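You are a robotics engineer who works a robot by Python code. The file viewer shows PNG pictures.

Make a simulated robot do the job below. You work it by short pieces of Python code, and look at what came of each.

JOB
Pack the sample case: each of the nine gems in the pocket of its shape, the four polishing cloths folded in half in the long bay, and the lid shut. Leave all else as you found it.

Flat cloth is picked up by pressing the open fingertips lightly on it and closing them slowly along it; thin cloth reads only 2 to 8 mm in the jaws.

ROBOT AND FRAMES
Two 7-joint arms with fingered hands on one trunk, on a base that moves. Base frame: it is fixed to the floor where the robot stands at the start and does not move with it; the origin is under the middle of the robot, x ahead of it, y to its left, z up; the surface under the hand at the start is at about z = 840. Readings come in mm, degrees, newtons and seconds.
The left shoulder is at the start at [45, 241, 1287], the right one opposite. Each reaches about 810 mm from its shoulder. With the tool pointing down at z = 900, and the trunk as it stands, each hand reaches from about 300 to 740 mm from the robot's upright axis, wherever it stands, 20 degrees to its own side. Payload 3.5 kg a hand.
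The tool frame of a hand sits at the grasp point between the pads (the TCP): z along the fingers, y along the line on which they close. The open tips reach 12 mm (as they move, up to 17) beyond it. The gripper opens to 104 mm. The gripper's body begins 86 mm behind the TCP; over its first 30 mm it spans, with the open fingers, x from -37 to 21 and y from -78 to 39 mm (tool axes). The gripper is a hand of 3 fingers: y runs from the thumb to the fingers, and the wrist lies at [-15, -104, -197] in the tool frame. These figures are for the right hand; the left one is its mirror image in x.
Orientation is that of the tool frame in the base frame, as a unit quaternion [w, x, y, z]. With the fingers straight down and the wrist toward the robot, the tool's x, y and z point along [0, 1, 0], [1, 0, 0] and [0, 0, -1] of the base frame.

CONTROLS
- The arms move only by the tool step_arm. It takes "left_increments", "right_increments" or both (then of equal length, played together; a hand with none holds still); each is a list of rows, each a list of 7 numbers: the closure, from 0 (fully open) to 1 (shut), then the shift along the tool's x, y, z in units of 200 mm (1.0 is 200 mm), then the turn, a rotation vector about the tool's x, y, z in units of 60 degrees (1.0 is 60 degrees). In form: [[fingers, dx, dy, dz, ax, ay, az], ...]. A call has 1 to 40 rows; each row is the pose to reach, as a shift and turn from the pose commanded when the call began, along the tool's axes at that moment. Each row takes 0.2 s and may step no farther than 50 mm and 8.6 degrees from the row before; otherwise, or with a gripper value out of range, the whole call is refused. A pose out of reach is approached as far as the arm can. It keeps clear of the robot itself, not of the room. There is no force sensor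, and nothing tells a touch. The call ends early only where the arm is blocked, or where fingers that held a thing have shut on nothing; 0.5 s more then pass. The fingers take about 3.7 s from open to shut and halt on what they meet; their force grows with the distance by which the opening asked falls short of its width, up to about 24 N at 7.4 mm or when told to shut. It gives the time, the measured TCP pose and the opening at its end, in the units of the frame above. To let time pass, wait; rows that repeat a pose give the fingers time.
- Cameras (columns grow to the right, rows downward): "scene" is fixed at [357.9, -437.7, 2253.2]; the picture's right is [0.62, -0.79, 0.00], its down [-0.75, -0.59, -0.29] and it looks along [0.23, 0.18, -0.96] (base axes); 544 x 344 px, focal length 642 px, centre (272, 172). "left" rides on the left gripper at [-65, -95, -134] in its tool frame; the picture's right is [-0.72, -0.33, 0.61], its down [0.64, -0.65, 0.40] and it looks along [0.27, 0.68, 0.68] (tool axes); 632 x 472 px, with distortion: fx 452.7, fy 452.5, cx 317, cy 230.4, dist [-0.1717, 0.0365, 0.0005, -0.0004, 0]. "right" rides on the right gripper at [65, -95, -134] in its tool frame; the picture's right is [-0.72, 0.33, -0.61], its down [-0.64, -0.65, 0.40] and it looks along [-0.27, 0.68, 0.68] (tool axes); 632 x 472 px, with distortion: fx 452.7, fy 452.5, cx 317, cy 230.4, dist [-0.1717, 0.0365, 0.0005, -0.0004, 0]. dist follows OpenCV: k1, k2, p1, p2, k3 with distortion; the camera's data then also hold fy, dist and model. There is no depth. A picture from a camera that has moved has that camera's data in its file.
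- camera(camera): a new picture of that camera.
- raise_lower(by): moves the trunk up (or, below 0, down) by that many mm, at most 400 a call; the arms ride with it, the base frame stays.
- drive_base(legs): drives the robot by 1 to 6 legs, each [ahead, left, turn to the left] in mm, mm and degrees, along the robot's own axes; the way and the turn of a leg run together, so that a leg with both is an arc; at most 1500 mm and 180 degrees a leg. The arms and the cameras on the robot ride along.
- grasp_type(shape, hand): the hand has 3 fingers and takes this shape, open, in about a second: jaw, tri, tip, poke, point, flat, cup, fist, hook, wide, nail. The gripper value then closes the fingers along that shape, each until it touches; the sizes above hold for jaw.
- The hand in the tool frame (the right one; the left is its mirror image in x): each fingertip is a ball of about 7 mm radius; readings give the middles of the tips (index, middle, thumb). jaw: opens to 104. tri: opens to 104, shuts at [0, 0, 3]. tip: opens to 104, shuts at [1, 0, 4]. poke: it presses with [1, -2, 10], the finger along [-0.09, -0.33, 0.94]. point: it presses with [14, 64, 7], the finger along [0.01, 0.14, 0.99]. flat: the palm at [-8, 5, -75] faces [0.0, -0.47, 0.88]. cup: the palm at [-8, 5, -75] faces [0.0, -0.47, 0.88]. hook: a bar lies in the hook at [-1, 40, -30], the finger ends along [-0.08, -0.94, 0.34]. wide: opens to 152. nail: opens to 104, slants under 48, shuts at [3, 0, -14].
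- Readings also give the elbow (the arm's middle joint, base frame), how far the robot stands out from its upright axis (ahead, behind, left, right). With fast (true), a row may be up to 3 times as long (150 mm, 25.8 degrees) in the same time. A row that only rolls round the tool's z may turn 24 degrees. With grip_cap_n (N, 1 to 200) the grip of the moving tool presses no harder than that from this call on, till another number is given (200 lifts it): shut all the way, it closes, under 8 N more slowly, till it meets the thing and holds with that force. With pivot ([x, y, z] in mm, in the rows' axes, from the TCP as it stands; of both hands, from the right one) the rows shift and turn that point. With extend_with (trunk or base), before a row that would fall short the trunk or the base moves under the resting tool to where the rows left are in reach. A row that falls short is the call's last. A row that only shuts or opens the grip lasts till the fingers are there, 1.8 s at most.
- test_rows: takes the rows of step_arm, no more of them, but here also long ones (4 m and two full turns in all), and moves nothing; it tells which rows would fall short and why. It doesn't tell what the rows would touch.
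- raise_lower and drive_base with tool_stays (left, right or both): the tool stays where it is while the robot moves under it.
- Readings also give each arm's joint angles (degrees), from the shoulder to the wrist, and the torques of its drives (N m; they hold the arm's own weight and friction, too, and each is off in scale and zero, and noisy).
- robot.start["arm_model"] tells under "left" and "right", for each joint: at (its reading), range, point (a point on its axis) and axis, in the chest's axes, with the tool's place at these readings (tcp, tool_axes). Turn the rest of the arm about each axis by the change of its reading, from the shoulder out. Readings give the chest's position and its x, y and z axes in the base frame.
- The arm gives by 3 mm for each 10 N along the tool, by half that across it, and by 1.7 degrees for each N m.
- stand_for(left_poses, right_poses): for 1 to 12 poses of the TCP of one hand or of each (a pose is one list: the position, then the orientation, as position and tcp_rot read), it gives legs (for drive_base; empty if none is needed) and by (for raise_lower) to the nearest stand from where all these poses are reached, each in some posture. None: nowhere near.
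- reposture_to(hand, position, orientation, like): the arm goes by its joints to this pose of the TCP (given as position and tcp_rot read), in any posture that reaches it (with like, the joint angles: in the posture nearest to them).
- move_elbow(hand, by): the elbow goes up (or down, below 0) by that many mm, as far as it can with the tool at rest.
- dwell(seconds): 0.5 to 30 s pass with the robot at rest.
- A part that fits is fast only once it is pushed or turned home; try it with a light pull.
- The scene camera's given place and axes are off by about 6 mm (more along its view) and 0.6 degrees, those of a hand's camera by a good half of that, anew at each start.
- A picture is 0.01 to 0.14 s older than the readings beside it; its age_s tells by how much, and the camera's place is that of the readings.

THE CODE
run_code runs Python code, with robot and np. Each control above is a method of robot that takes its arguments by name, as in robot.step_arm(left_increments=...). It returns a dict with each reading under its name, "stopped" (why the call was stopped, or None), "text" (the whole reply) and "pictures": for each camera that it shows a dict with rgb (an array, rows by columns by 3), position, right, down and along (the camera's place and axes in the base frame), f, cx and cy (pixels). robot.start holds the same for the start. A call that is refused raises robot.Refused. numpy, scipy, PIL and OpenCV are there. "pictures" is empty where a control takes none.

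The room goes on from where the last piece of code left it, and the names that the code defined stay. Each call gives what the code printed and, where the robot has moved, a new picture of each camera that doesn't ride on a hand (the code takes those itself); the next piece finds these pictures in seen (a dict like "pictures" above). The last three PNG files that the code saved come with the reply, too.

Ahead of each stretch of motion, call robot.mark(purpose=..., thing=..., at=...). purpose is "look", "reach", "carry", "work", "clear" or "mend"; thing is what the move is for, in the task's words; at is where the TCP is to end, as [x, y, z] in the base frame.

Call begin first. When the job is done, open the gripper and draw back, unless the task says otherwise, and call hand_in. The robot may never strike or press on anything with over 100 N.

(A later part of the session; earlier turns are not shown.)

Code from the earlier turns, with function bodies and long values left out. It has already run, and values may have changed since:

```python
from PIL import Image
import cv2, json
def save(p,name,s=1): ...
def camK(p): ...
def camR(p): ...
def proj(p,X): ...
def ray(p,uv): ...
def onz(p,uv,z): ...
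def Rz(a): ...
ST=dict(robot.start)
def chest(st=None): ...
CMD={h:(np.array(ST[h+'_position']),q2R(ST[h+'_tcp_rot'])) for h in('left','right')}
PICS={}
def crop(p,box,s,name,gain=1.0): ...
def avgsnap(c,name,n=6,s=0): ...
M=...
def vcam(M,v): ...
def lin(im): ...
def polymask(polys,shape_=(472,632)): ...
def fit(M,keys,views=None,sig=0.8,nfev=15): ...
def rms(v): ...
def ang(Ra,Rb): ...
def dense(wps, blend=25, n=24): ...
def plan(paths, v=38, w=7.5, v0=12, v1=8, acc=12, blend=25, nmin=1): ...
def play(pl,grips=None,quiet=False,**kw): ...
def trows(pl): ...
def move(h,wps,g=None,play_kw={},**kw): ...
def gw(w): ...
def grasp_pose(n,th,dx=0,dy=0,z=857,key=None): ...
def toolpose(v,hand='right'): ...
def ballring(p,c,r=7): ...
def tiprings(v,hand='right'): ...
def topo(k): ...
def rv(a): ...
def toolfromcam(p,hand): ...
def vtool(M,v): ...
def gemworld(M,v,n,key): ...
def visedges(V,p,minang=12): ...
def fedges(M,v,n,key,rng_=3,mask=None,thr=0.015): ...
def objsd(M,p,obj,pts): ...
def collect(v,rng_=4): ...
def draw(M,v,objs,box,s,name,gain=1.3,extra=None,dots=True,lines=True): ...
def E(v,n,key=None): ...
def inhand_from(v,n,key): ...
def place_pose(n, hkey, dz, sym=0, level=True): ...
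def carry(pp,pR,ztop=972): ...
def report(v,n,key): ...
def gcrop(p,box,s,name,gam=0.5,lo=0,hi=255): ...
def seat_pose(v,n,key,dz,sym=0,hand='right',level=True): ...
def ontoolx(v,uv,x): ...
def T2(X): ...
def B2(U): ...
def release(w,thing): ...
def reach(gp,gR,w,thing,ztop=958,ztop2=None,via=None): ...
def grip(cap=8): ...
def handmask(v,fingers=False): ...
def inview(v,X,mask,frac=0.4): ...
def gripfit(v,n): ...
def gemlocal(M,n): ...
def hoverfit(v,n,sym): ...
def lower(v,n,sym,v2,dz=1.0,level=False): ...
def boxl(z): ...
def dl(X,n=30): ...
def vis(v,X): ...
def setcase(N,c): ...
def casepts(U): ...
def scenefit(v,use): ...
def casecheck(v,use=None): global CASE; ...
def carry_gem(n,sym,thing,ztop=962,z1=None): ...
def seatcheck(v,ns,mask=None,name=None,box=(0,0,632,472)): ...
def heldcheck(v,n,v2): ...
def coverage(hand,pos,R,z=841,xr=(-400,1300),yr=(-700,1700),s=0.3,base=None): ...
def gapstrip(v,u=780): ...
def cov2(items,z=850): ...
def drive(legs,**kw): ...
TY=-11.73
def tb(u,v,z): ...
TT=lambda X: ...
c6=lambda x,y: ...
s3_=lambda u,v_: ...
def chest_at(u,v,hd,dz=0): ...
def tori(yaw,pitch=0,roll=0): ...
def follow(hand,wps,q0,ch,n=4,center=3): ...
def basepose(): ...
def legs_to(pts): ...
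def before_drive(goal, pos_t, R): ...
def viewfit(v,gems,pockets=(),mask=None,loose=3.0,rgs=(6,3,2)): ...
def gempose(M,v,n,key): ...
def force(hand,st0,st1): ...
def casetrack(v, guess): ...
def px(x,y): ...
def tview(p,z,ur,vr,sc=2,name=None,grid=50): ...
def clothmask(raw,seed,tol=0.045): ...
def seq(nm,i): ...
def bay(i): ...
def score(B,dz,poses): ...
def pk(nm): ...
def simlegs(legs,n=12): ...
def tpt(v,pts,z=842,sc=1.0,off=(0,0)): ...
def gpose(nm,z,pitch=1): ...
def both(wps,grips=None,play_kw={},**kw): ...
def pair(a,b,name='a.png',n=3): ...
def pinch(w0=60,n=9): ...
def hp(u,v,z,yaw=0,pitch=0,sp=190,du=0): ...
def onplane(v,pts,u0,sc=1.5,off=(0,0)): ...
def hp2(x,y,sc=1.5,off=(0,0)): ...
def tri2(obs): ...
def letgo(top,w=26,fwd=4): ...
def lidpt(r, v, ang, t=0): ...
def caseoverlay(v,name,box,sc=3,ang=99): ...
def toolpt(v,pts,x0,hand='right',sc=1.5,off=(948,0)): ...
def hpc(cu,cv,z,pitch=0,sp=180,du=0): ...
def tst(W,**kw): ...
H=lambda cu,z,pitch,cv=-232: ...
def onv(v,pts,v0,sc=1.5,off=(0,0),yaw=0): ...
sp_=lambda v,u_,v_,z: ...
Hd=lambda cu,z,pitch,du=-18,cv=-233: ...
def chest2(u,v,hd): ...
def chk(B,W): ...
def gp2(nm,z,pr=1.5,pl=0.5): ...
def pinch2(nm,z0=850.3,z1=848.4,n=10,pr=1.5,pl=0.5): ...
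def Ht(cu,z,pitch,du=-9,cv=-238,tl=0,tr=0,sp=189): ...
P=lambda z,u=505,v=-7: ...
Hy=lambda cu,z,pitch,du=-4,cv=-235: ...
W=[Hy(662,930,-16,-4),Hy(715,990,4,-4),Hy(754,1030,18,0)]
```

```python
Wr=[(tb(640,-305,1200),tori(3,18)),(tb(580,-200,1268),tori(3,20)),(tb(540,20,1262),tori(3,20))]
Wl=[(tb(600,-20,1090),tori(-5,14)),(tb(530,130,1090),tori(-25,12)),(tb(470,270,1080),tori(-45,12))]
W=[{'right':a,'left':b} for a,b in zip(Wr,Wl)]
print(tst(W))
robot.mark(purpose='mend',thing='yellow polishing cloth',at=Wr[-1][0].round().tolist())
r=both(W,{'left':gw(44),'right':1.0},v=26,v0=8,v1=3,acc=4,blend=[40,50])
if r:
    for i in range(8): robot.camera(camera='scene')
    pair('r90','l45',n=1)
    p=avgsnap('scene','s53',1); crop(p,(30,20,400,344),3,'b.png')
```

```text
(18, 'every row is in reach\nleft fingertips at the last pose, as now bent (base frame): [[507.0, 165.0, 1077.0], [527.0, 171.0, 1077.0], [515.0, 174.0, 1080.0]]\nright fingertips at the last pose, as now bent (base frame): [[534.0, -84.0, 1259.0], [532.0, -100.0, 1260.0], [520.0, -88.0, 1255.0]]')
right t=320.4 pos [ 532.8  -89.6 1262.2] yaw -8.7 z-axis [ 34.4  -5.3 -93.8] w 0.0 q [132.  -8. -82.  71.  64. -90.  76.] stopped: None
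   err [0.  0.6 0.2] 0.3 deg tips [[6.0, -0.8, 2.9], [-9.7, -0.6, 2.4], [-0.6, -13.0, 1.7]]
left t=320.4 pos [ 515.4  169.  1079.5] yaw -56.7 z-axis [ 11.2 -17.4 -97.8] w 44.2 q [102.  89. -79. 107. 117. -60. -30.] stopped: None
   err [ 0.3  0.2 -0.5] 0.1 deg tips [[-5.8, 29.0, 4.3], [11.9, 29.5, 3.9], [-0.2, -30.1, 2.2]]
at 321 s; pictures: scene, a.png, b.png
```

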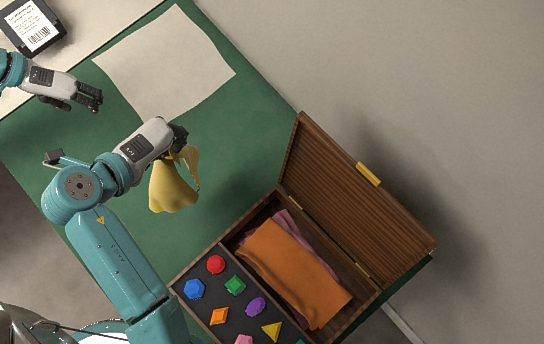

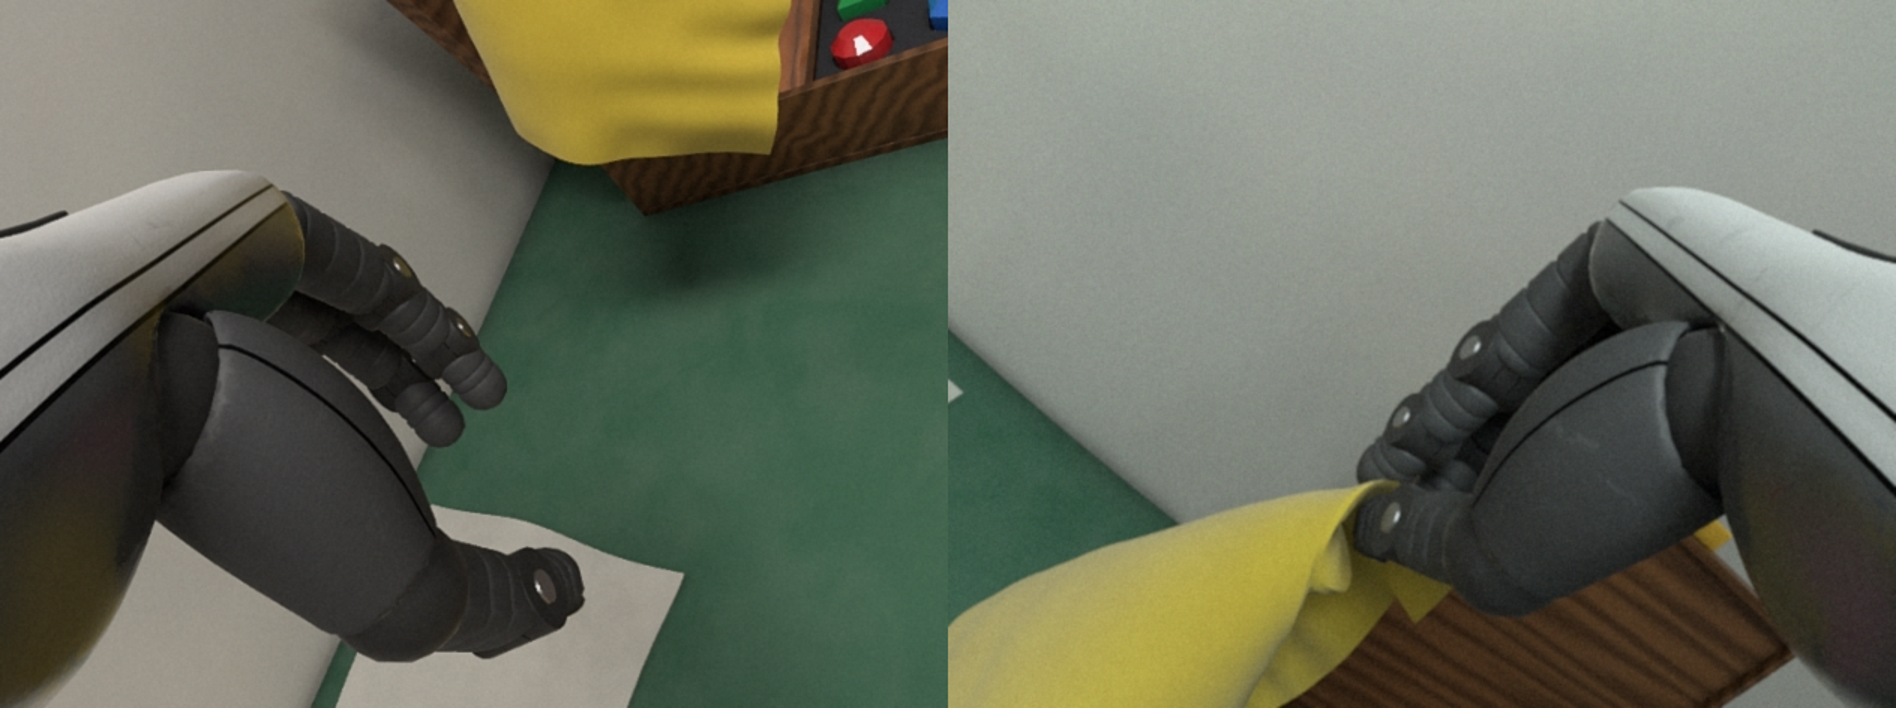

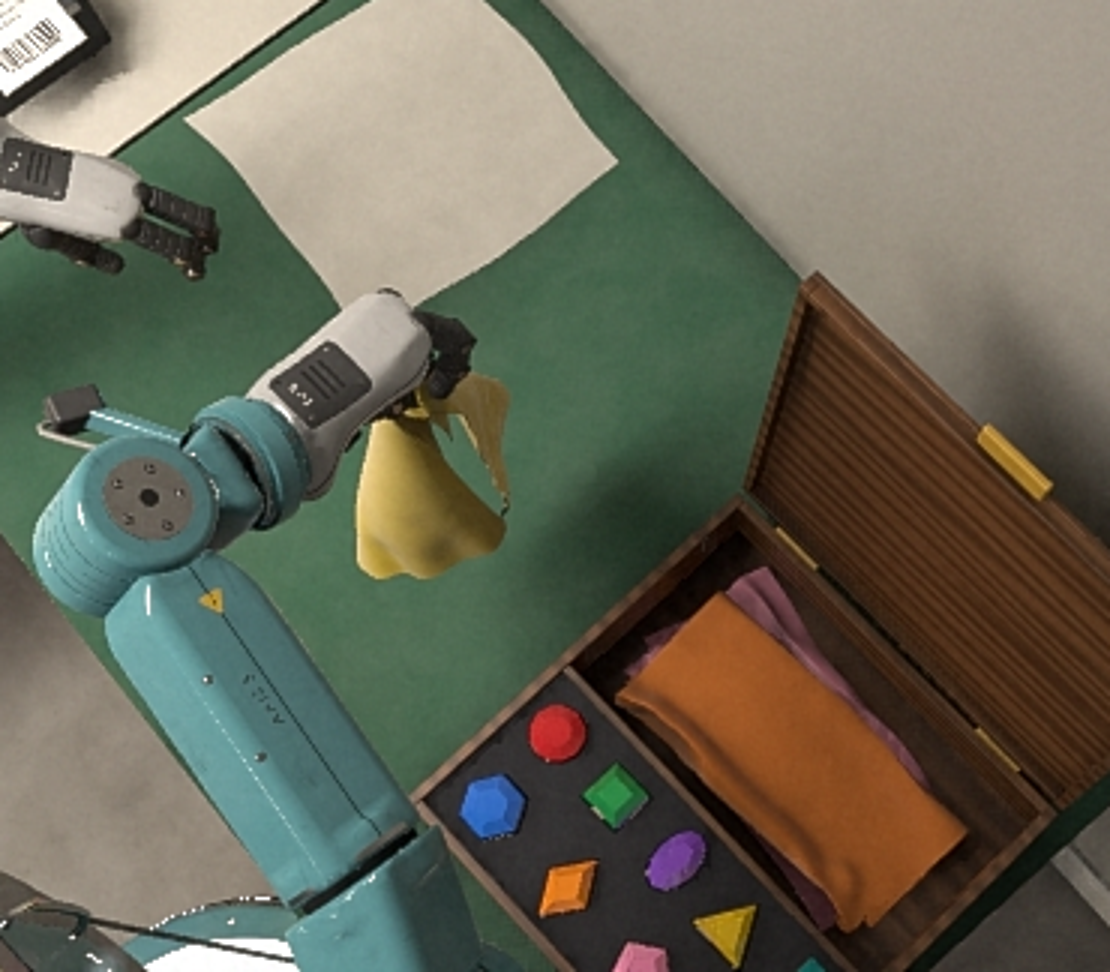

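```python
p=avgsnap('scene','s53',8); crop(p,(135,120,225,225),10,'a.png',1.1)
S3=lambda x,y:hp2(x,y,3,(-90,-60))
for q in [(360,570),(380,578),(428,578),(505,540)]: print(q,tri2([('l45',hp2(770,152)),('s53',S3(*q))]))
pin=tb(540-6,20,1260)
def onsph(v,uv,c,r):
    p=vcam(M,v); d=ray(p,np.array([uv]))[0]; d/=np.linalg.norm(d); o=np.array(p['position'])-c; b=o@d; t=-b+np.sqrt(b*b-o@o+r*r); return TT(c+o+t*d)[0].round()
for q in [(505,540),(505,512),(508,395),(428,578),(380,578),(357,560)]: print(q,[onsph('s53',S3(*q),pin,r).tolist() for r in(200,230,290)])
tview(vcam(M,'s53'),868,(480,740),(-420,-40),3,'b.png');
```

```text
(360, 570) (array([461.4,  51.7, 983.6]), [np.float64(18.6), np.float64(18.6)])
(380, 578) (array([468. ,  40.9, 974.6]), [np.float64(18.1), np.float64(18.1)])
(428, 578) (array([486.9,  21.4, 957. ]), [np.float64(11.1), np.float64(11.1)])
(505, 540) (array([523.9,   3. , 938. ]), [np.float64(12.6), np.float64(12.6)])
(505, 540) [[526.0, -27.0, 1066.0], [528.0, -18.0, 1033.0], [533.0, -1.0, 971.0]]
(505, 512) [[538.0, -11.0, 1062.0], [540.0, -2.0, 1031.0], [546.0, 15.0, 970.0]]
(508, 395) [[588.0, 47.0, 1069.0], [591.0, 57.0, 1040.0], [599.0, 76.0, 983.0]]
(428, 578) [[473.0, -16.0, 1073.0], [474.0, -7.0, 1040.0], [476.0, 11.0, 976.0]]
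(380, 578) [[450.0, 2.0, 1079.0], [451.0, 12.0, 1046.0], [451.0, 31.0, 982.0]]
(357, 560) [[446.0, 20.0, 1080.0], [447.0, 30.0, 1048.0], [447.0, 50.0, 985.0]]
at 321 s; pictures: a.png, b.png
```

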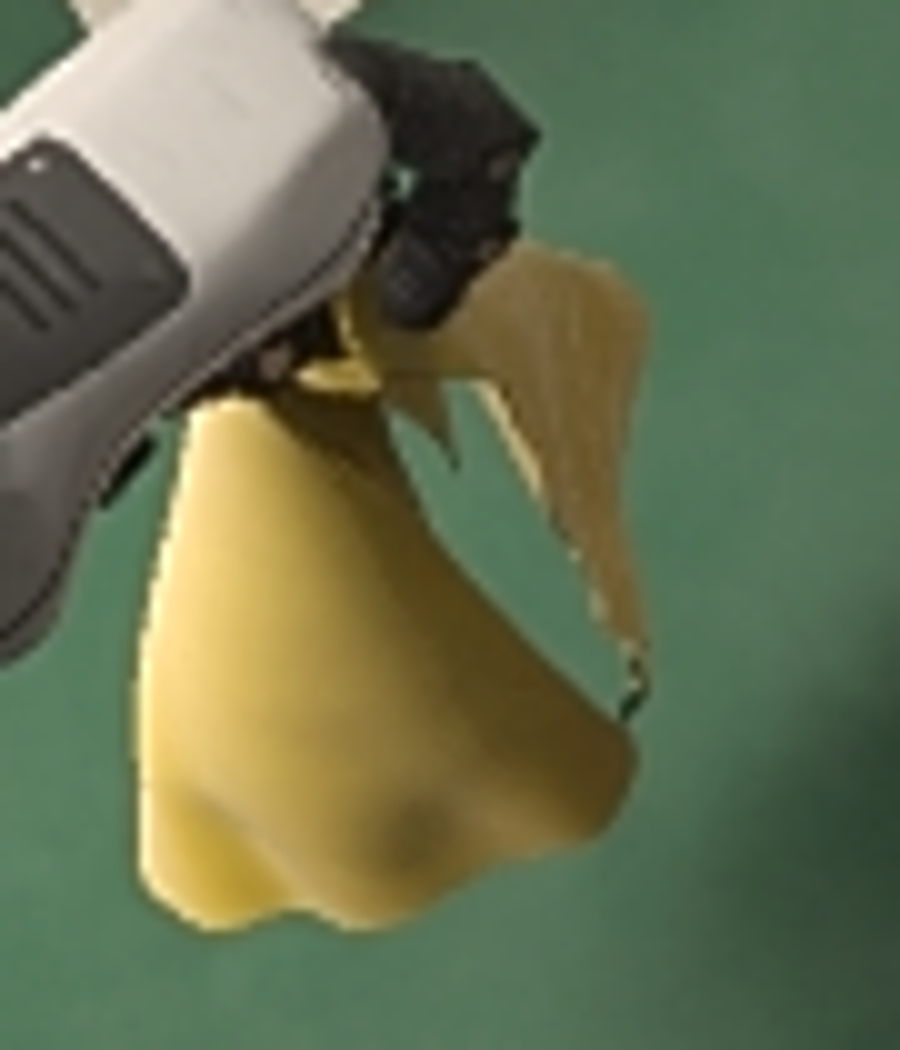

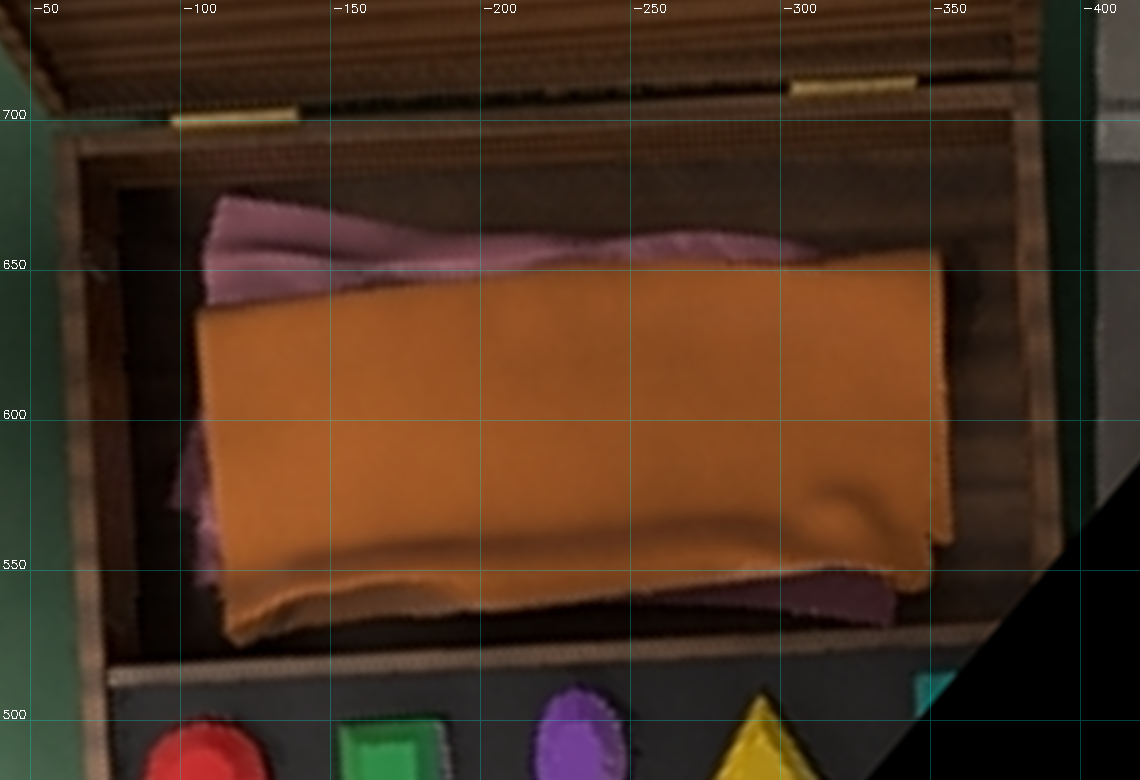

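```python
def hori(az,dip):
    z=np.array([np.cos(np.radians(az))*np.cos(np.radians(dip)),np.sin(np.radians(az))*np.cos(np.radians(dip)),-np.sin(np.radians(dip))]); y=np.array([-np.sin(np.radians(az)),np.cos(np.radians(az)),0])
    return Rz(TY)@np.c_[np.cross(y,z),y,z]
ch=chest()
for yaw in(80,100,120):
    for pos,pt in(((540,40,1200),10),((520,20,1200),0)):
        w=[CMD['right'],(tb(*pos),tori(yaw,pt))]; print('R',yaw,pos,follow('right',w,ST['right_joint angles'],ch,n=8))
for az,dip in((-90,20),(-75,20),(-60,20),(-75,40)):
    d=hori(az,dip)[:,2]; T_=tb(570,35,990)
    w=[CMD['left'],(T_-120*d,hori(az,dip)),(T_,hori(az,dip))]; print('L',az,dip,follow('left',w,ST['left_joint angles'],ch,n=8))
```

```text
R 80 (540, 40, 1200) [(0, 18, [111, -5, -64, 51, 102, -73, -22], [369.0, -290.0, 1253.0])]
R 80 (520, 20, 1200) [(0, 17, [115, -6, -68, 49, 103, -82, -19], [362.0, -283.0, 1274.0])]
R 100 (540, 40, 1200) [(6, 4, [117, -19, -61, 14, 114, -88, -58], [339.0, -218.0, 1277.0])]
R 100 (520, 20, 1200) [(0, 4, [119, -19, -63, 17, 109, -94, -53], [335.0, -217.0, 1287.0])]
R 120 (540, 40, 1200) [(58, 4, [109, -6, -63, 44, 121, -87, -59], [371.0, -285.0, 1242.0])]
R 120 (520, 20, 1200) [(24, 4, [122, -19, -88, 15, 139, -97, -73], [332.0, -214.0, 1289.0])]
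L -90 20 [(0, 26, [56, 67, -51, 93, 136, -34, 11], [195.0, 409.0, 1095.0]), (0, 34, [46, 51, -43, 100, 97, -28, 40], [222.0, 362.0, 1025.0])]
L -75 20 [(0, 29, [86, 81, -94, 115, 107, -2, 51], [155.0, 434.0, 1157.0]), (0, 19, [102, 58, -122, 113, 145, 22, 21], [262.0, 383.0, 1173.0])]
L -60 20 [(0, 10, [61, 83, -72, 133, -4, -29, 162], [134.0, 438.0, 1146.0]), (0, 12, [31, 44, -35, 122, 11, -44, 118], [191.0, 338.0, 975.0])]
L -75 40 [(0, 24, [86, 75, -75, 120, 69, -38, 86], [185.0, 425.0, 1162.0]), (0, 24, [68, 56, -67, 116, 41, -43, 102], [248.0, 378.0, 1090.0])]
at 321 s; pictures: none, as the robot has not moved
```

```python
W=[{'right':(tb(525,20,1205),tori(88,5)),'left':(tb(555,180,1030),hori(-88,25))}]
print(tst(W,w=6))
robot.mark(purpose='mend',thing='yellow polishing cloth',at=W[0]['left'][0].round().tolist())
r=both(W,{'left':gw(56),'right':1.0},v=26,w=5,v0=6,v1=4,acc=4)
if r:
    for i in range(10): robot.camera(camera='scene')
    p=avgsnap('left','l46',2); save(p,'a.png',2)
    p=avgsnap('scene','s54',3); crop(p,(110,110,250,250),7,'b.png',1.1)
```

```text
(17, 'every row is in reach\nleft fingertips at the last pose, as now bent (base frame): [[607.0, 53.0, 1034.0], [609.0, 60.0, 1017.0], [550.0, 67.0, 1028.0]]\nright fingertips at the last pose, as now bent (base frame): [[512.0, -86.0, 1202.0], [527.0, -90.0, 1203.0], [516.0, -100.0, 1202.0]]')
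right t=326.2 pos [ 518.4  -86.7 1204.9] yaw 76.4 z-axis [  2.    8.2 -99.6] w 0.0 q [118.  -5. -74.  45. 117. -78. -33.] stopped: None
   err [ 0.3  0.5 -0.1] 0.2 deg tips [[6.0, -0.8, 2.9], [-10.0, -2.3, 2.1], [0.1, -13.3, 1.5]]
left t=326.2 pos [ 580.1   63.2 1029.7] yaw -10.0 z-axis [-15.9 -89.2 -42.2] w 54.4 q [ 81.  76. -83.  95. 152. -30.   0.] stopped: None
   err [ 0.1 -0.2 -0.3] 0.4 deg tips [[-6.7, 35.3, 3.7], [10.5, 35.3, 4.3], [0.5, -36.4, 3.0]]
at 327 s; pictures: scene, a.png, b.png
```

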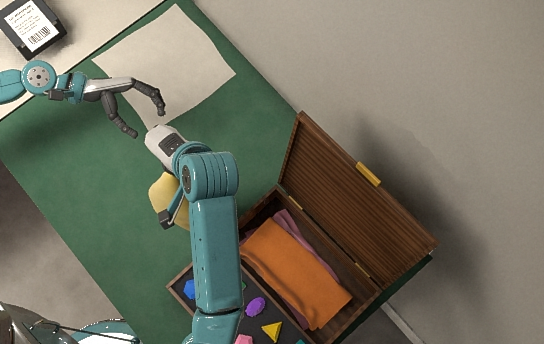

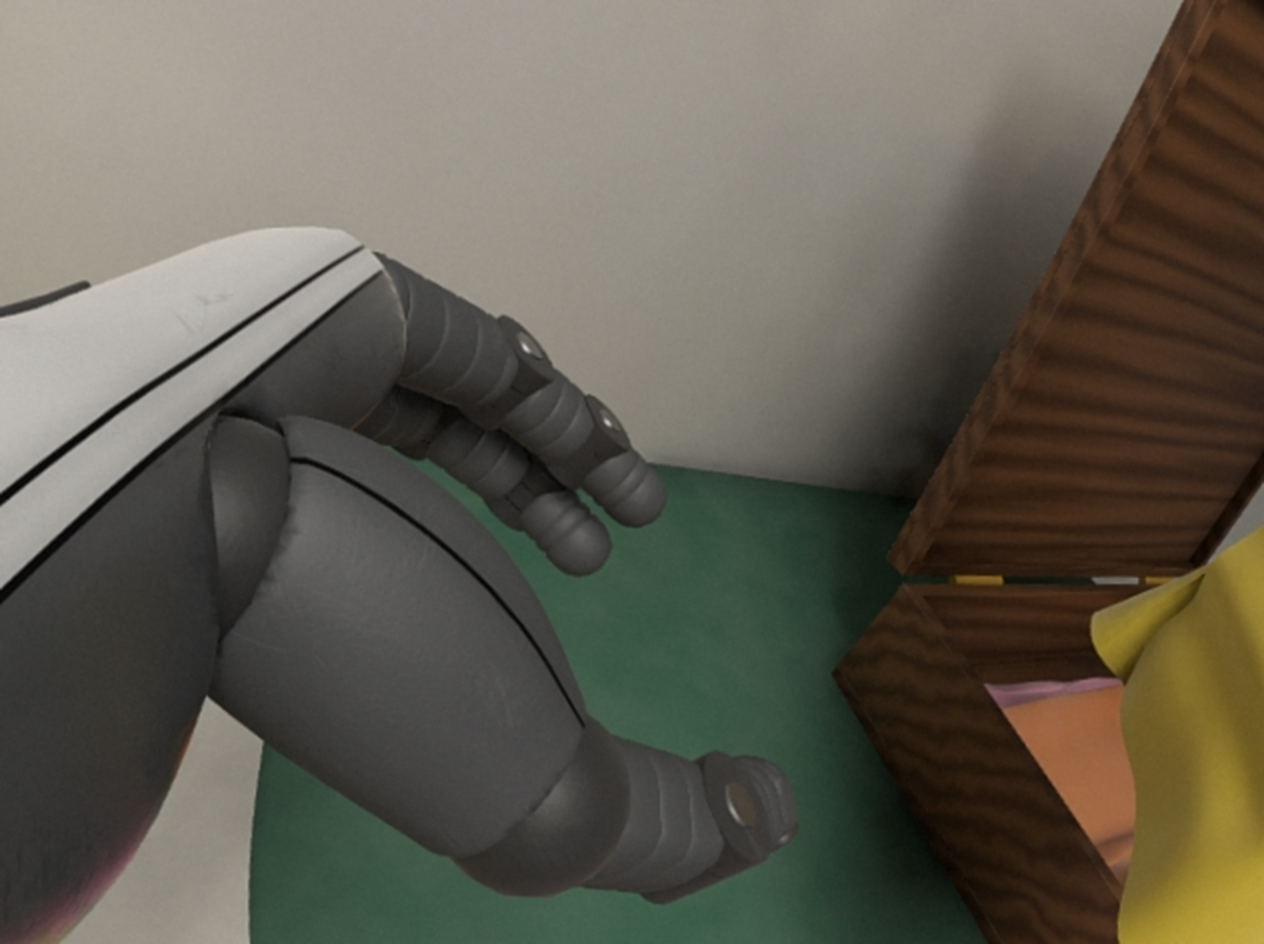

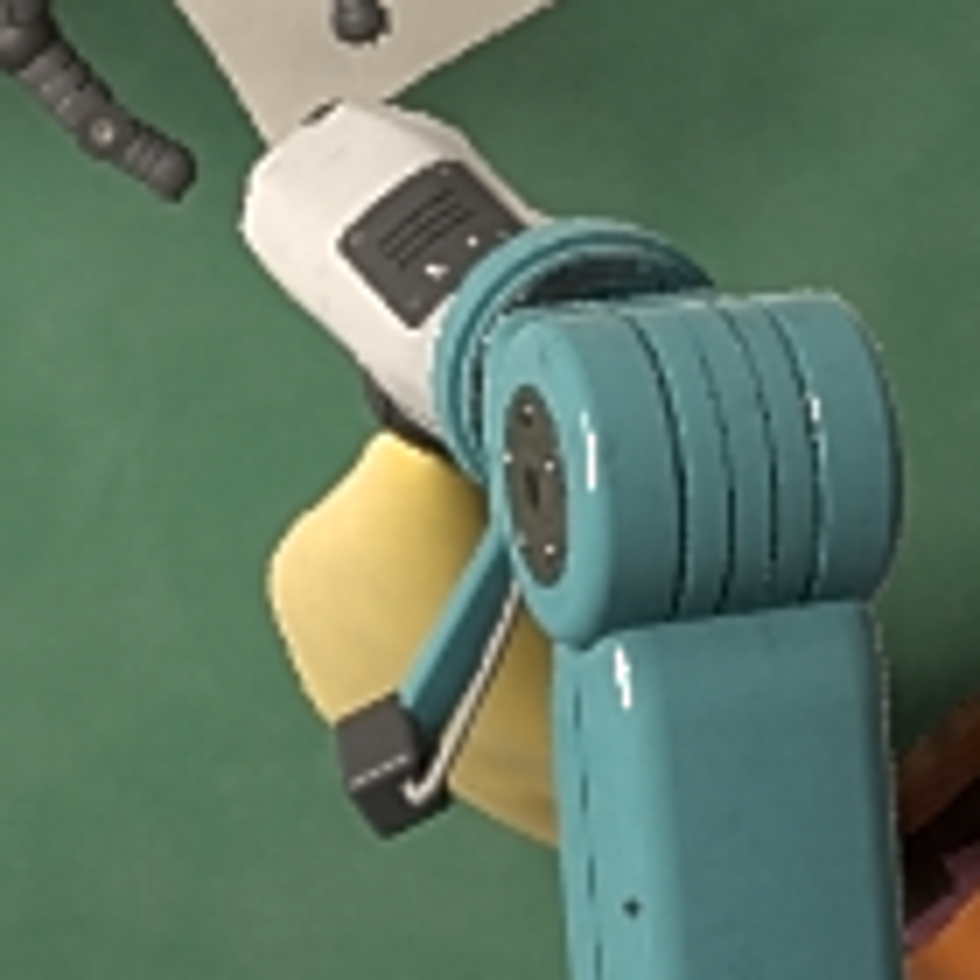

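```python
import inspect
pair('r91','l47',n=4)
p=avgsnap('scene','s55',4); save(p,'s55.png',3)
save(PICS['l47'],'l47.png',2)
for hd in('right','left'): print(hd,TT(CMD[hd][0]),ST[hd+'_gripper_width'])
print(TT(np.array(PICS['l47']['position'])),TT(np.array(PICS['r91']['position'])))
```

```text
right [[ 525.   20. 1205.]] 0.0
left [[ 555.  180. 1030.]] 54.4
[[ 456.65  270.48 1147.1 ]] [[ 456.84  -82.14 1330.  ]]
at 327 s; pictures: a.png, s55.png, l47.png
```

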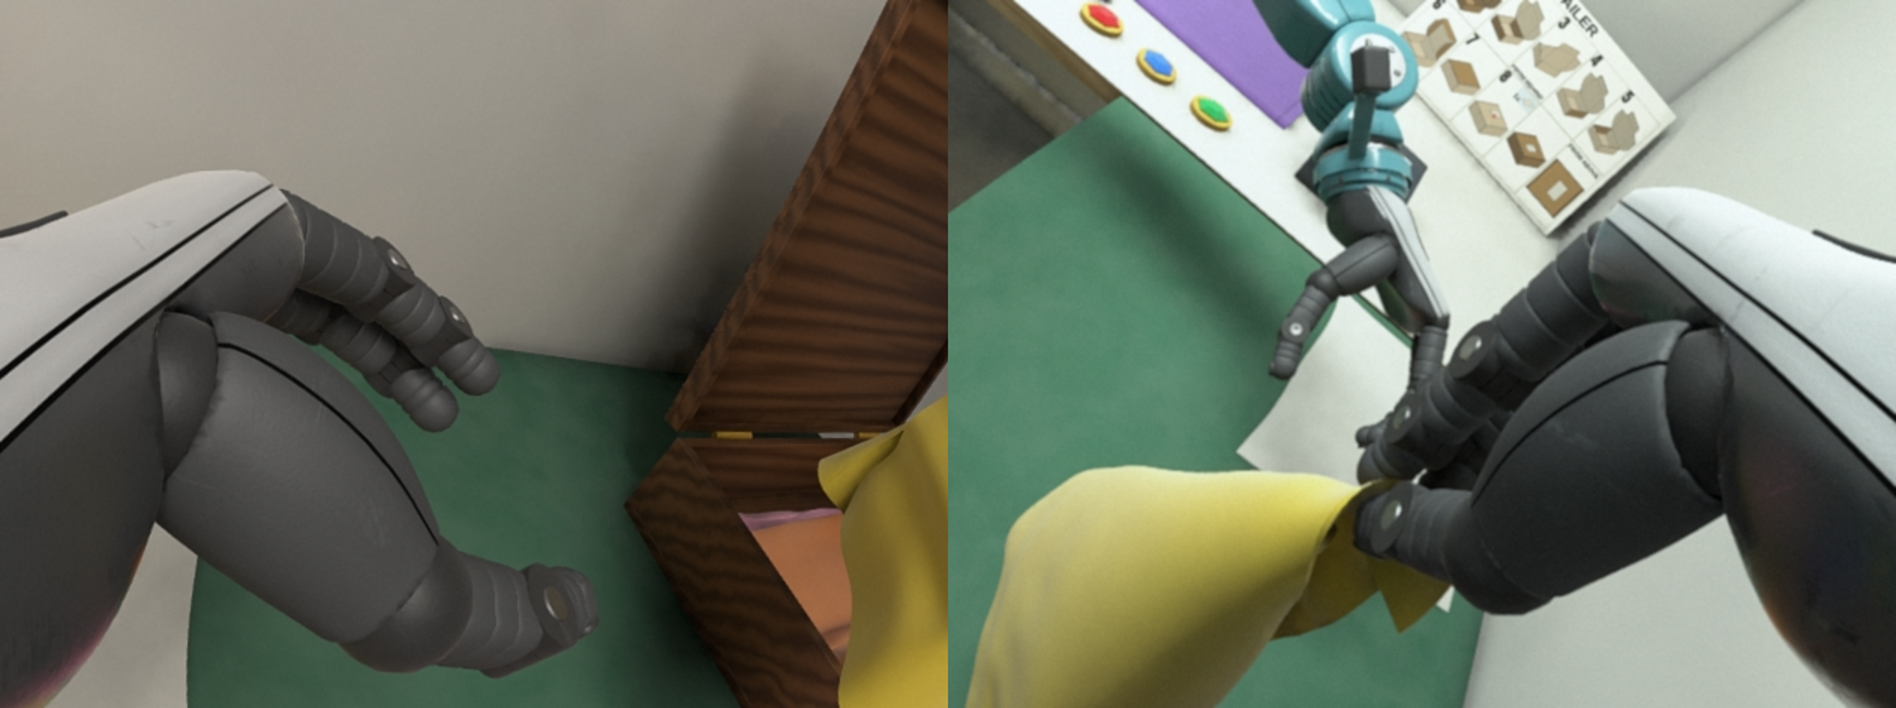

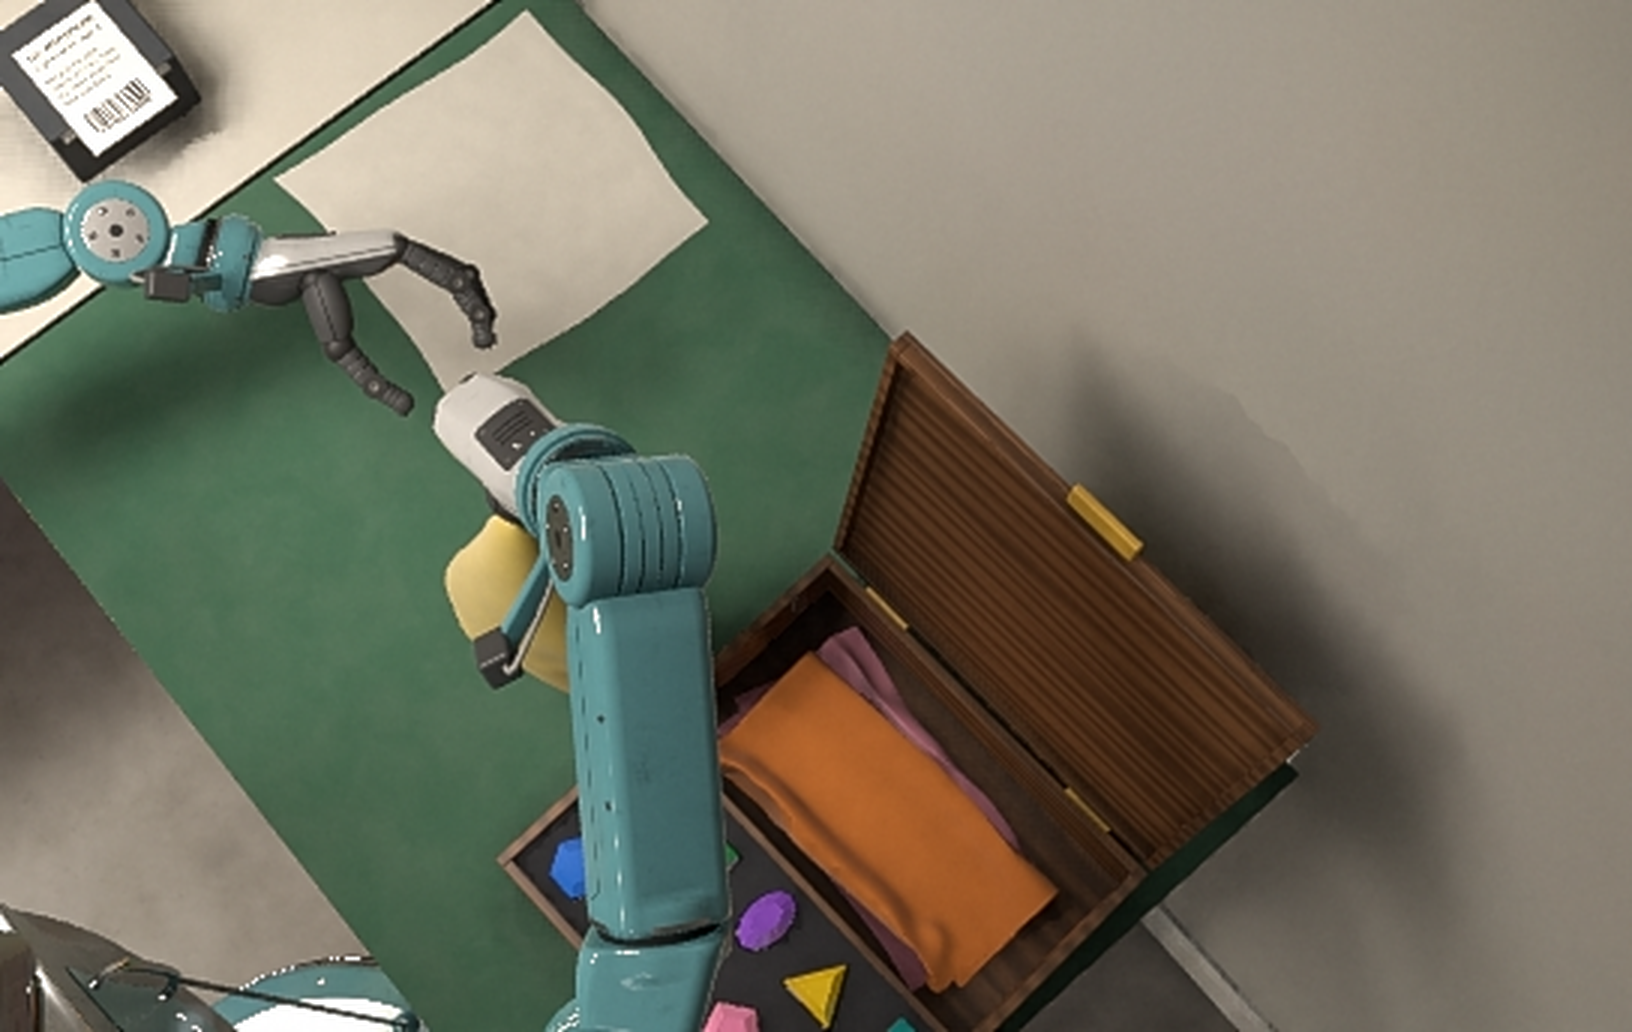

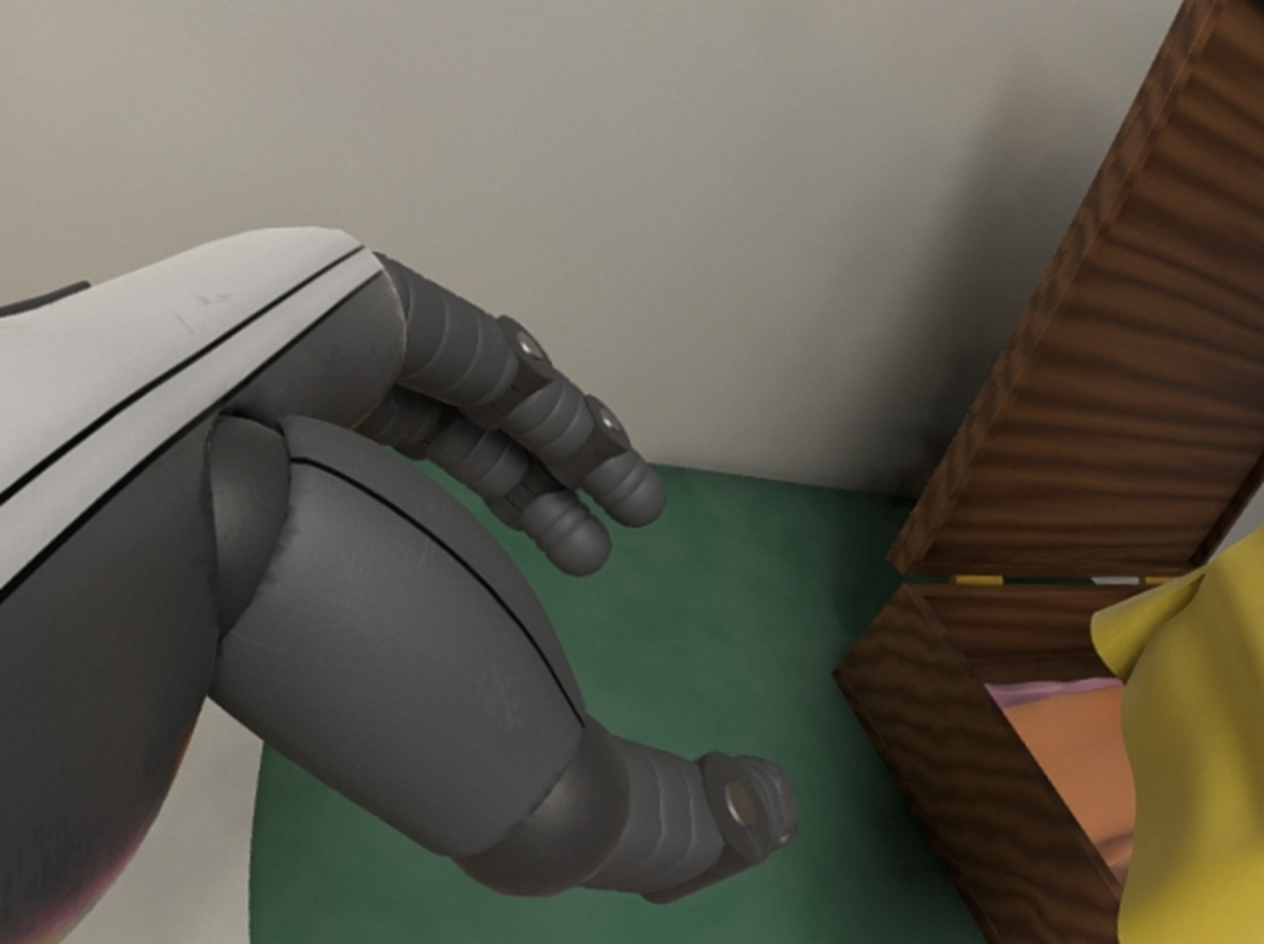

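```python
gcrop(PICS['l47'],(500,230,632,472),4,'z1.png',gam=0.7)
gcrop(PICS['r91'],(0,280,400,472),4,'z2.png',gam=0.7)
ims=[]
for nm in ['l42','l43','l44','l45']:
    if nm in PICS:
        ims.append(np.array(PICS[nm]['rgb']).astype(np.uint8)); print(nm,TT(PICS[nm]['cmd']['right'][0]),TT(PICS[nm]['cmd']['left'][0]))
Image.fromarray(np.vstack([np.hstack(ims[:2]),np.hstack(ims[2:4])])).save('z3.png')
```

```text
l42 [[ 588.51 -322.94  890.  ]] [[ 570.76 -136.68  890.  ]]
l43 [[ 568.55 -324.19  888.  ]] [[ 552.79 -137.82  888.  ]]
l44 [[ 677.33 -317.34 1030.  ]] [[ 665.57 -130.71 1030.  ]]
l45 [[ 540.   20. 1262.]] [[ 470.  270. 1080.]]
at 327 s; pictures: z1.png, z2.png, z3.png
```

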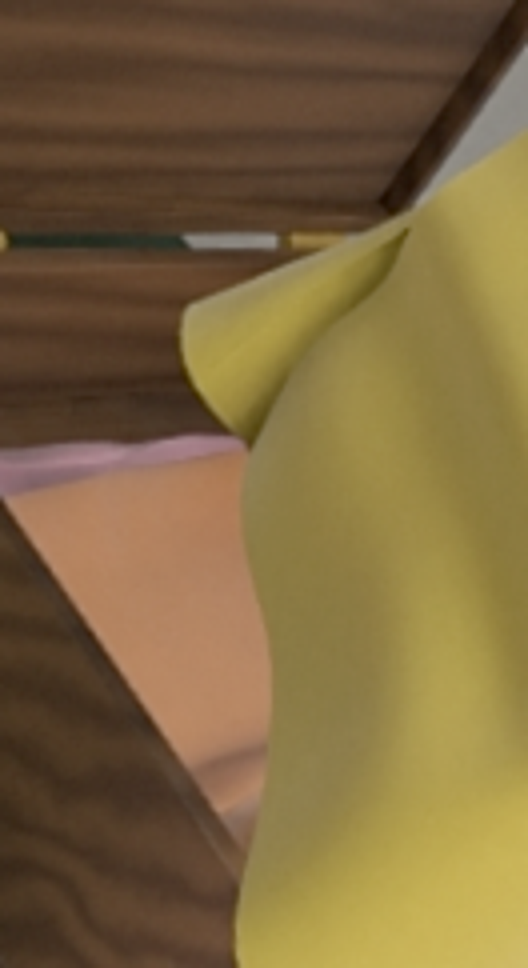

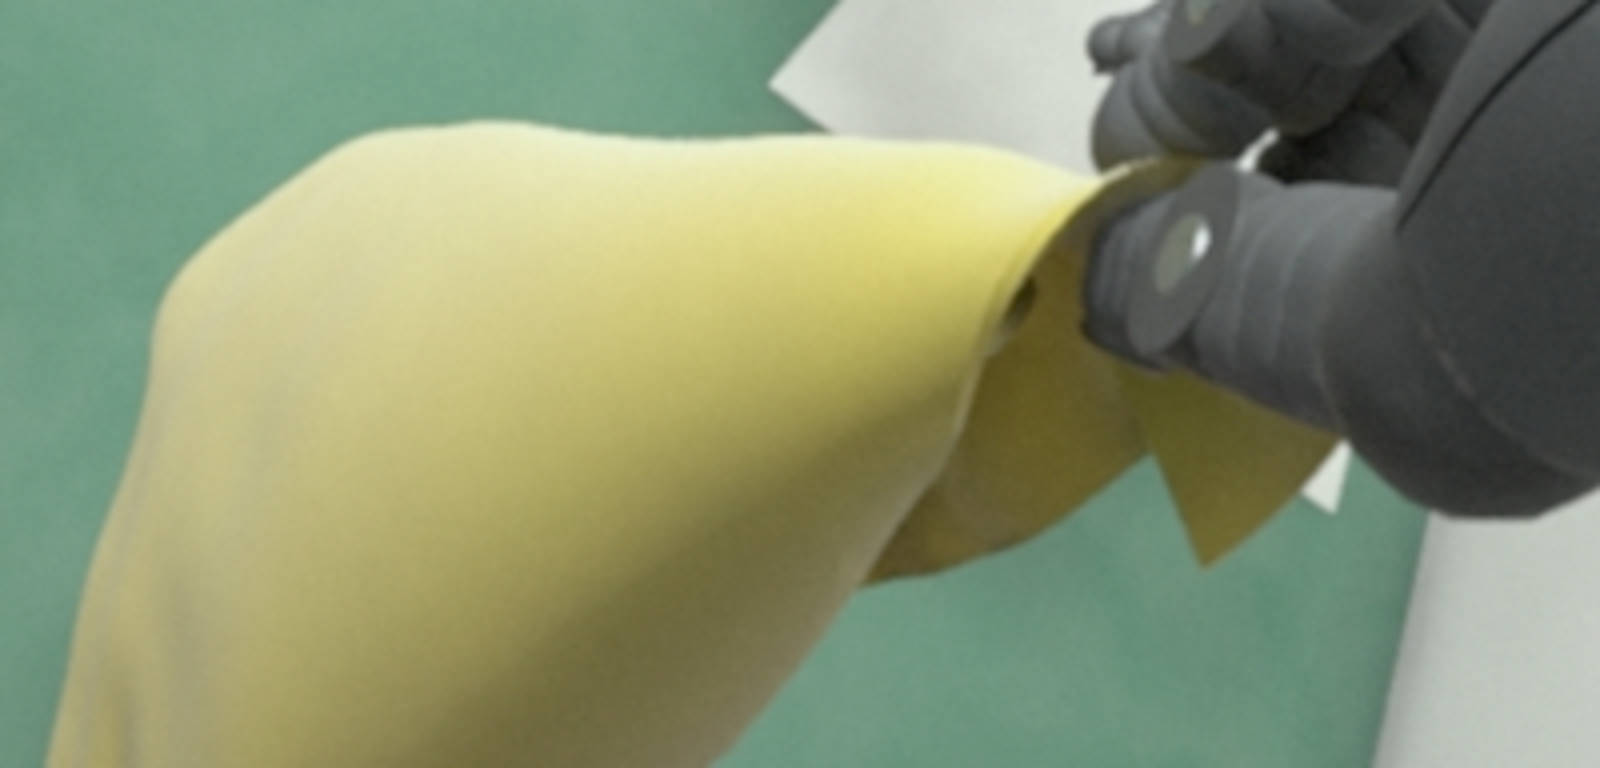

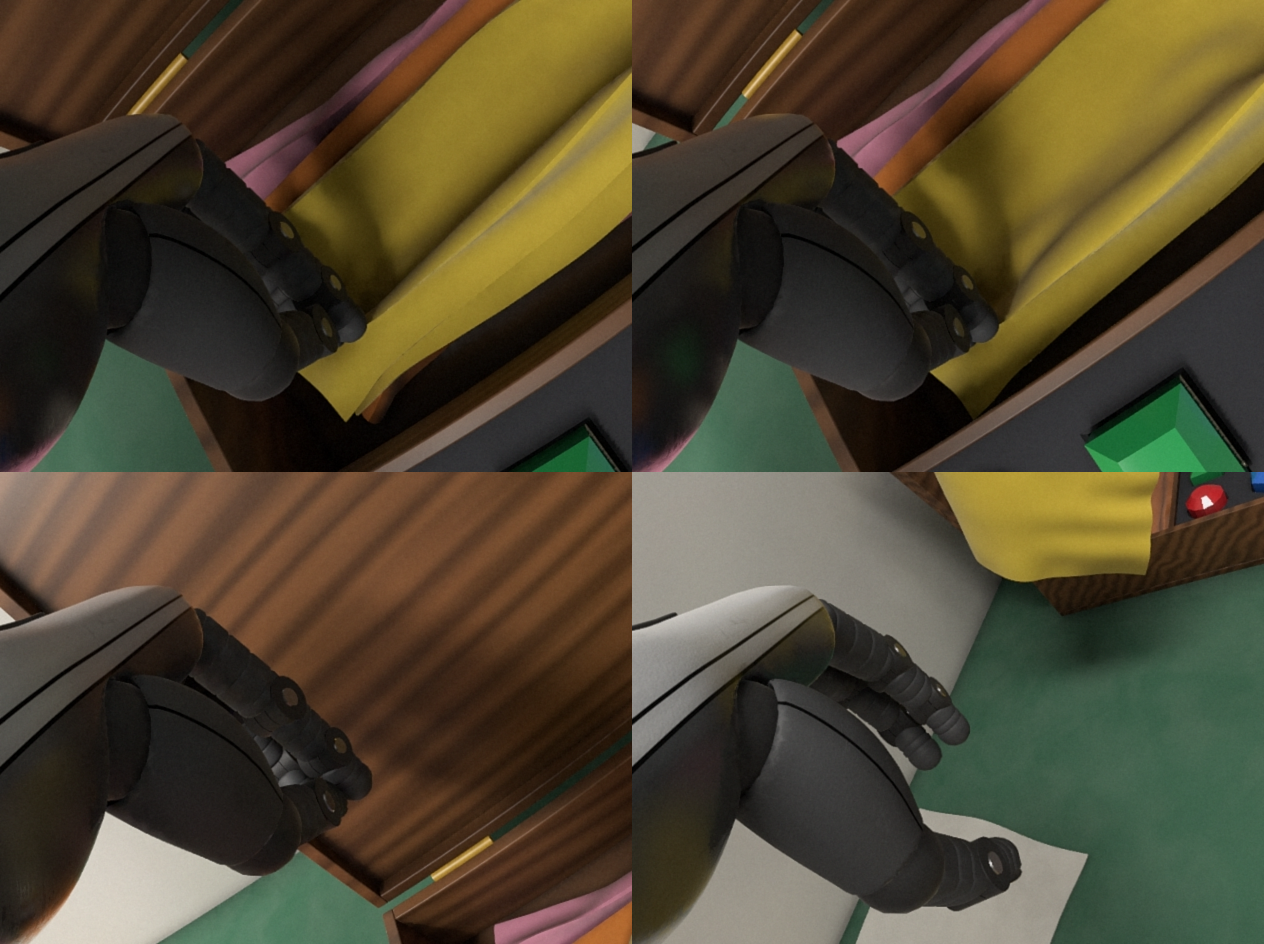

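```python
def ray(v,uv):
    p=vcam(M,v); c=np.array(p['position'],float); d=np.ravel(onz(p,np.array([uv],float),500.))-c; d/=np.linalg.norm(d)
    if d@np.array(p['along'])<0: d=-d
    return c,d
Pn=CMD['right'][0]
im=np.array(Image.fromarray(np.array(PICS['r91']['rgb']).astype(np.uint8)).resize((1264,944),Image.BICUBIC)); im=np.pad(im,((0,300),(300,0),(0,0)))
pr=vcam(M,'r91')
for k,uv in enumerate([(545.5,310),(562,341),(602,284),(631,265),(560,440)]):
    c,d=ray('l47',uv); print(uv)
    for t in np.arange(220,440,20):
        X=c+d*t; q=proj(pr,X[None])[0]
        print('   ',TT(X)[0].round(0),'dist %.0f'%np.linalg.norm(X-Pn),q.round(0))
        cv2.circle(im,(int(q[0]*2+300),int(q[1]*2)),3,[(255,0,0),(0,0,255),(255,0,255),(0,0,0),(0,255,255)][k],-1)
Image.fromarray(im).save('z1.png')
```

```text
Traceback (most recent call last):
  File "code159", line 3, in ray
    p=vcam(M,v); c=np.array(p['position'],float); d=np.ravel(onz(p,np.array([uv],float),500.))-c; d/=np.linalg.norm(d)
                                                             ~~~^^^^^^^^^^^^^^^^^^^^^^^^^^^^^
  File "code2", line 26, in onz
    v=ray(p,uv); t=(z-p['position'][2])/v[:,2]
  File "code159", line 3, in ray
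    p=vcam(M,v); c=np.array(p['position'],float); d=np.ravel(onz(p,np.array([uv],float),500.))-c; d/=np.linalg.norm(d)
  File "code12", line 21, in vcam
    p=PICS[v]; c=M[{'r':'cr','s':'cs','l':'cl'}[v[0]]]
      ~~~~^^^
TypeError: unhashable type: 'dict'
at 327 s; pictures: none, as the robot has not moved
```

```python
import linecache
def ray(p,uv):
    K,d=camK(p); uv=np.atleast_2d(np.array(uv,float))
    n=cv2.undistortPointsIter(uv.reshape(-1,1,2),K,d,None,None,(3,50,1e-9)).reshape(-1,2)
    v=np.c_[n,np.ones(len(n))]@camR(p)
    return v/np.linalg.norm(v,axis=1)[:,None]
def vray(vn,uv):
    p_=vcam(M,vn); return np.array(p_['position'],float),ray(p_,uv)[0]
Pn=CMD['right'][0]
im=np.array(Image.fromarray(np.array(PICS['r91']['rgb']).astype(np.uint8)).resize((1264,944),Image.BICUBIC)); im=np.pad(im,((0,300),(300,0),(0,0)))
pr=vcam(M,'r91')
for k,uv in enumerate([(545.5,310),(562,341),(602,284),(631,265),(560,440)]):
    c_,d_=vray('l47',uv); print(uv)
    for t_ in np.arange(220,440,20):
        X=c_+d_*t_; q=proj(pr,X[None])[0]
        print('   ',TT(X)[0].round(0),'dist %.0f'%np.linalg.norm(X-Pn),q.round(0))
        cv2.circle(im,(int(q[0]*2+300),int(q[1]*2)),3,[(255,0,0),(0,0,255),(255,0,255),(0,0,0),(0,255,255)][k],-1)
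Image.fromarray(im).save('z1.png')
```

```text
(545.5, 310)
    [ 537.   86. 1059.] dist 161 [214. 326.]
    [ 544.   69. 1051.] dist 163 [208. 354.]
    [ 552.   52. 1043.] dist 168 [201. 383.]
    [ 559.   35. 1035.] dist 174 [195. 411.]
    [ 566.   19. 1027.] dist 183 [188. 440.]
    [ 574.    2. 1019.] dist 194 [182. 468.]
    [ 581.  -15. 1011.] dist 205 [176. 497.]
    [ 588.  -32. 1002.] dist 218 [170. 525.]
    [595. -49. 994.] dist 232 [164. 553.]
    [603. -65. 986.] dist 247 [158. 581.]
    [610. -82. 978.] dist 263 [152. 608.]
(562, 341)
    [ 523.   82. 1054.] dist 163 [194. 321.]
    [ 529.   65. 1046.] dist 165 [185. 348.]
    [ 535.   48. 1037.] dist 170 [176. 376.]
    [ 541.   31. 1029.] dist 177 [167. 405.]
    [ 547.   14. 1021.] dist 186 [158. 433.]
    [ 553.   -3. 1012.] dist 196 [150. 462.]
    [ 559.  -20. 1004.] dist 208 [141. 490.]
    [565. -37. 995.] dist 221 [133. 518.]
    [571. -54. 987.] dist 235 [125. 546.]
    [577. -72. 978.] dist 250 [117. 574.]
    [583. -89. 970.] dist 265 [109. 602.]
(602, 284)
    [ 531.   74. 1082.] dist 134 [218. 324.]
    [ 538.   56. 1076.] dist 134 [211. 354.]
    [ 545.   38. 1070.] dist 137 [204. 386.]
    [ 552.   20. 1064.] dist 143 [197. 418.]
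    [ 558.    3. 1058.] dist 151 [190. 451.]
    [ 565.  -15. 1053.] dist 162 [183. 484.]
    [ 572.  -33. 1047.] dist 174 [176. 517.]
    [ 579.  -51. 1041.] dist 187 [169. 551.]
    [ 586.  -69. 1035.] dist 201 [162. 584.]
    [ 592.  -87. 1029.] dist 217 [156. 619.]
    [ 599. -105. 1023.] dist 233 [149. 654.]
(631, 265)
    [ 530.   69. 1096.] dist 120 [223. 321.]
    [ 536.   51. 1091.] dist 119 [217. 353.]
    [ 543.   33. 1086.] dist 121 [210. 386.]
    [ 549.   15. 1082.] dist 126 [203. 420.]
    [ 556.   -4. 1077.] dist 134 [196. 455.]
    [ 563.  -22. 1072.] dist 144 [189. 491.]
    [ 569.  -40. 1068.] dist 156 [182. 528.]
    [ 576.  -59. 1063.] dist 170 [175. 565.]
    [ 583.  -77. 1058.] dist 185 [169. 602.]
    [ 589.  -95. 1054.] dist 201 [162. 641.]
    [ 596. -113. 1049.] dist 217 [154. 683.]
(560, 440)
    [ 490.   88. 1029.] dist 192 [145. 300.]
    [ 493.   71. 1018.] dist 196 [132. 324.]
    [ 496.   55. 1008.] dist 203 [119. 349.]
    [499.  38. 997.] dist 211 [106. 374.]
    [502.  21. 986.] dist 220 [ 93. 398.]
    [505.   5. 975.] dist 231 [ 80. 423.]
    [508. -12. 965.] dist 243 [ 68. 447.]
    [511. -28. 954.] dist 256 [ 56. 471.]
    [514. -45. 943.] dist 270 [ 44. 495.]
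    [517. -62. 932.] dist 285 [ 32. 519.]
    [520. -78. 922.] dist 300 [ 21. 543.]
at 327 s; pictures: z1.png
```

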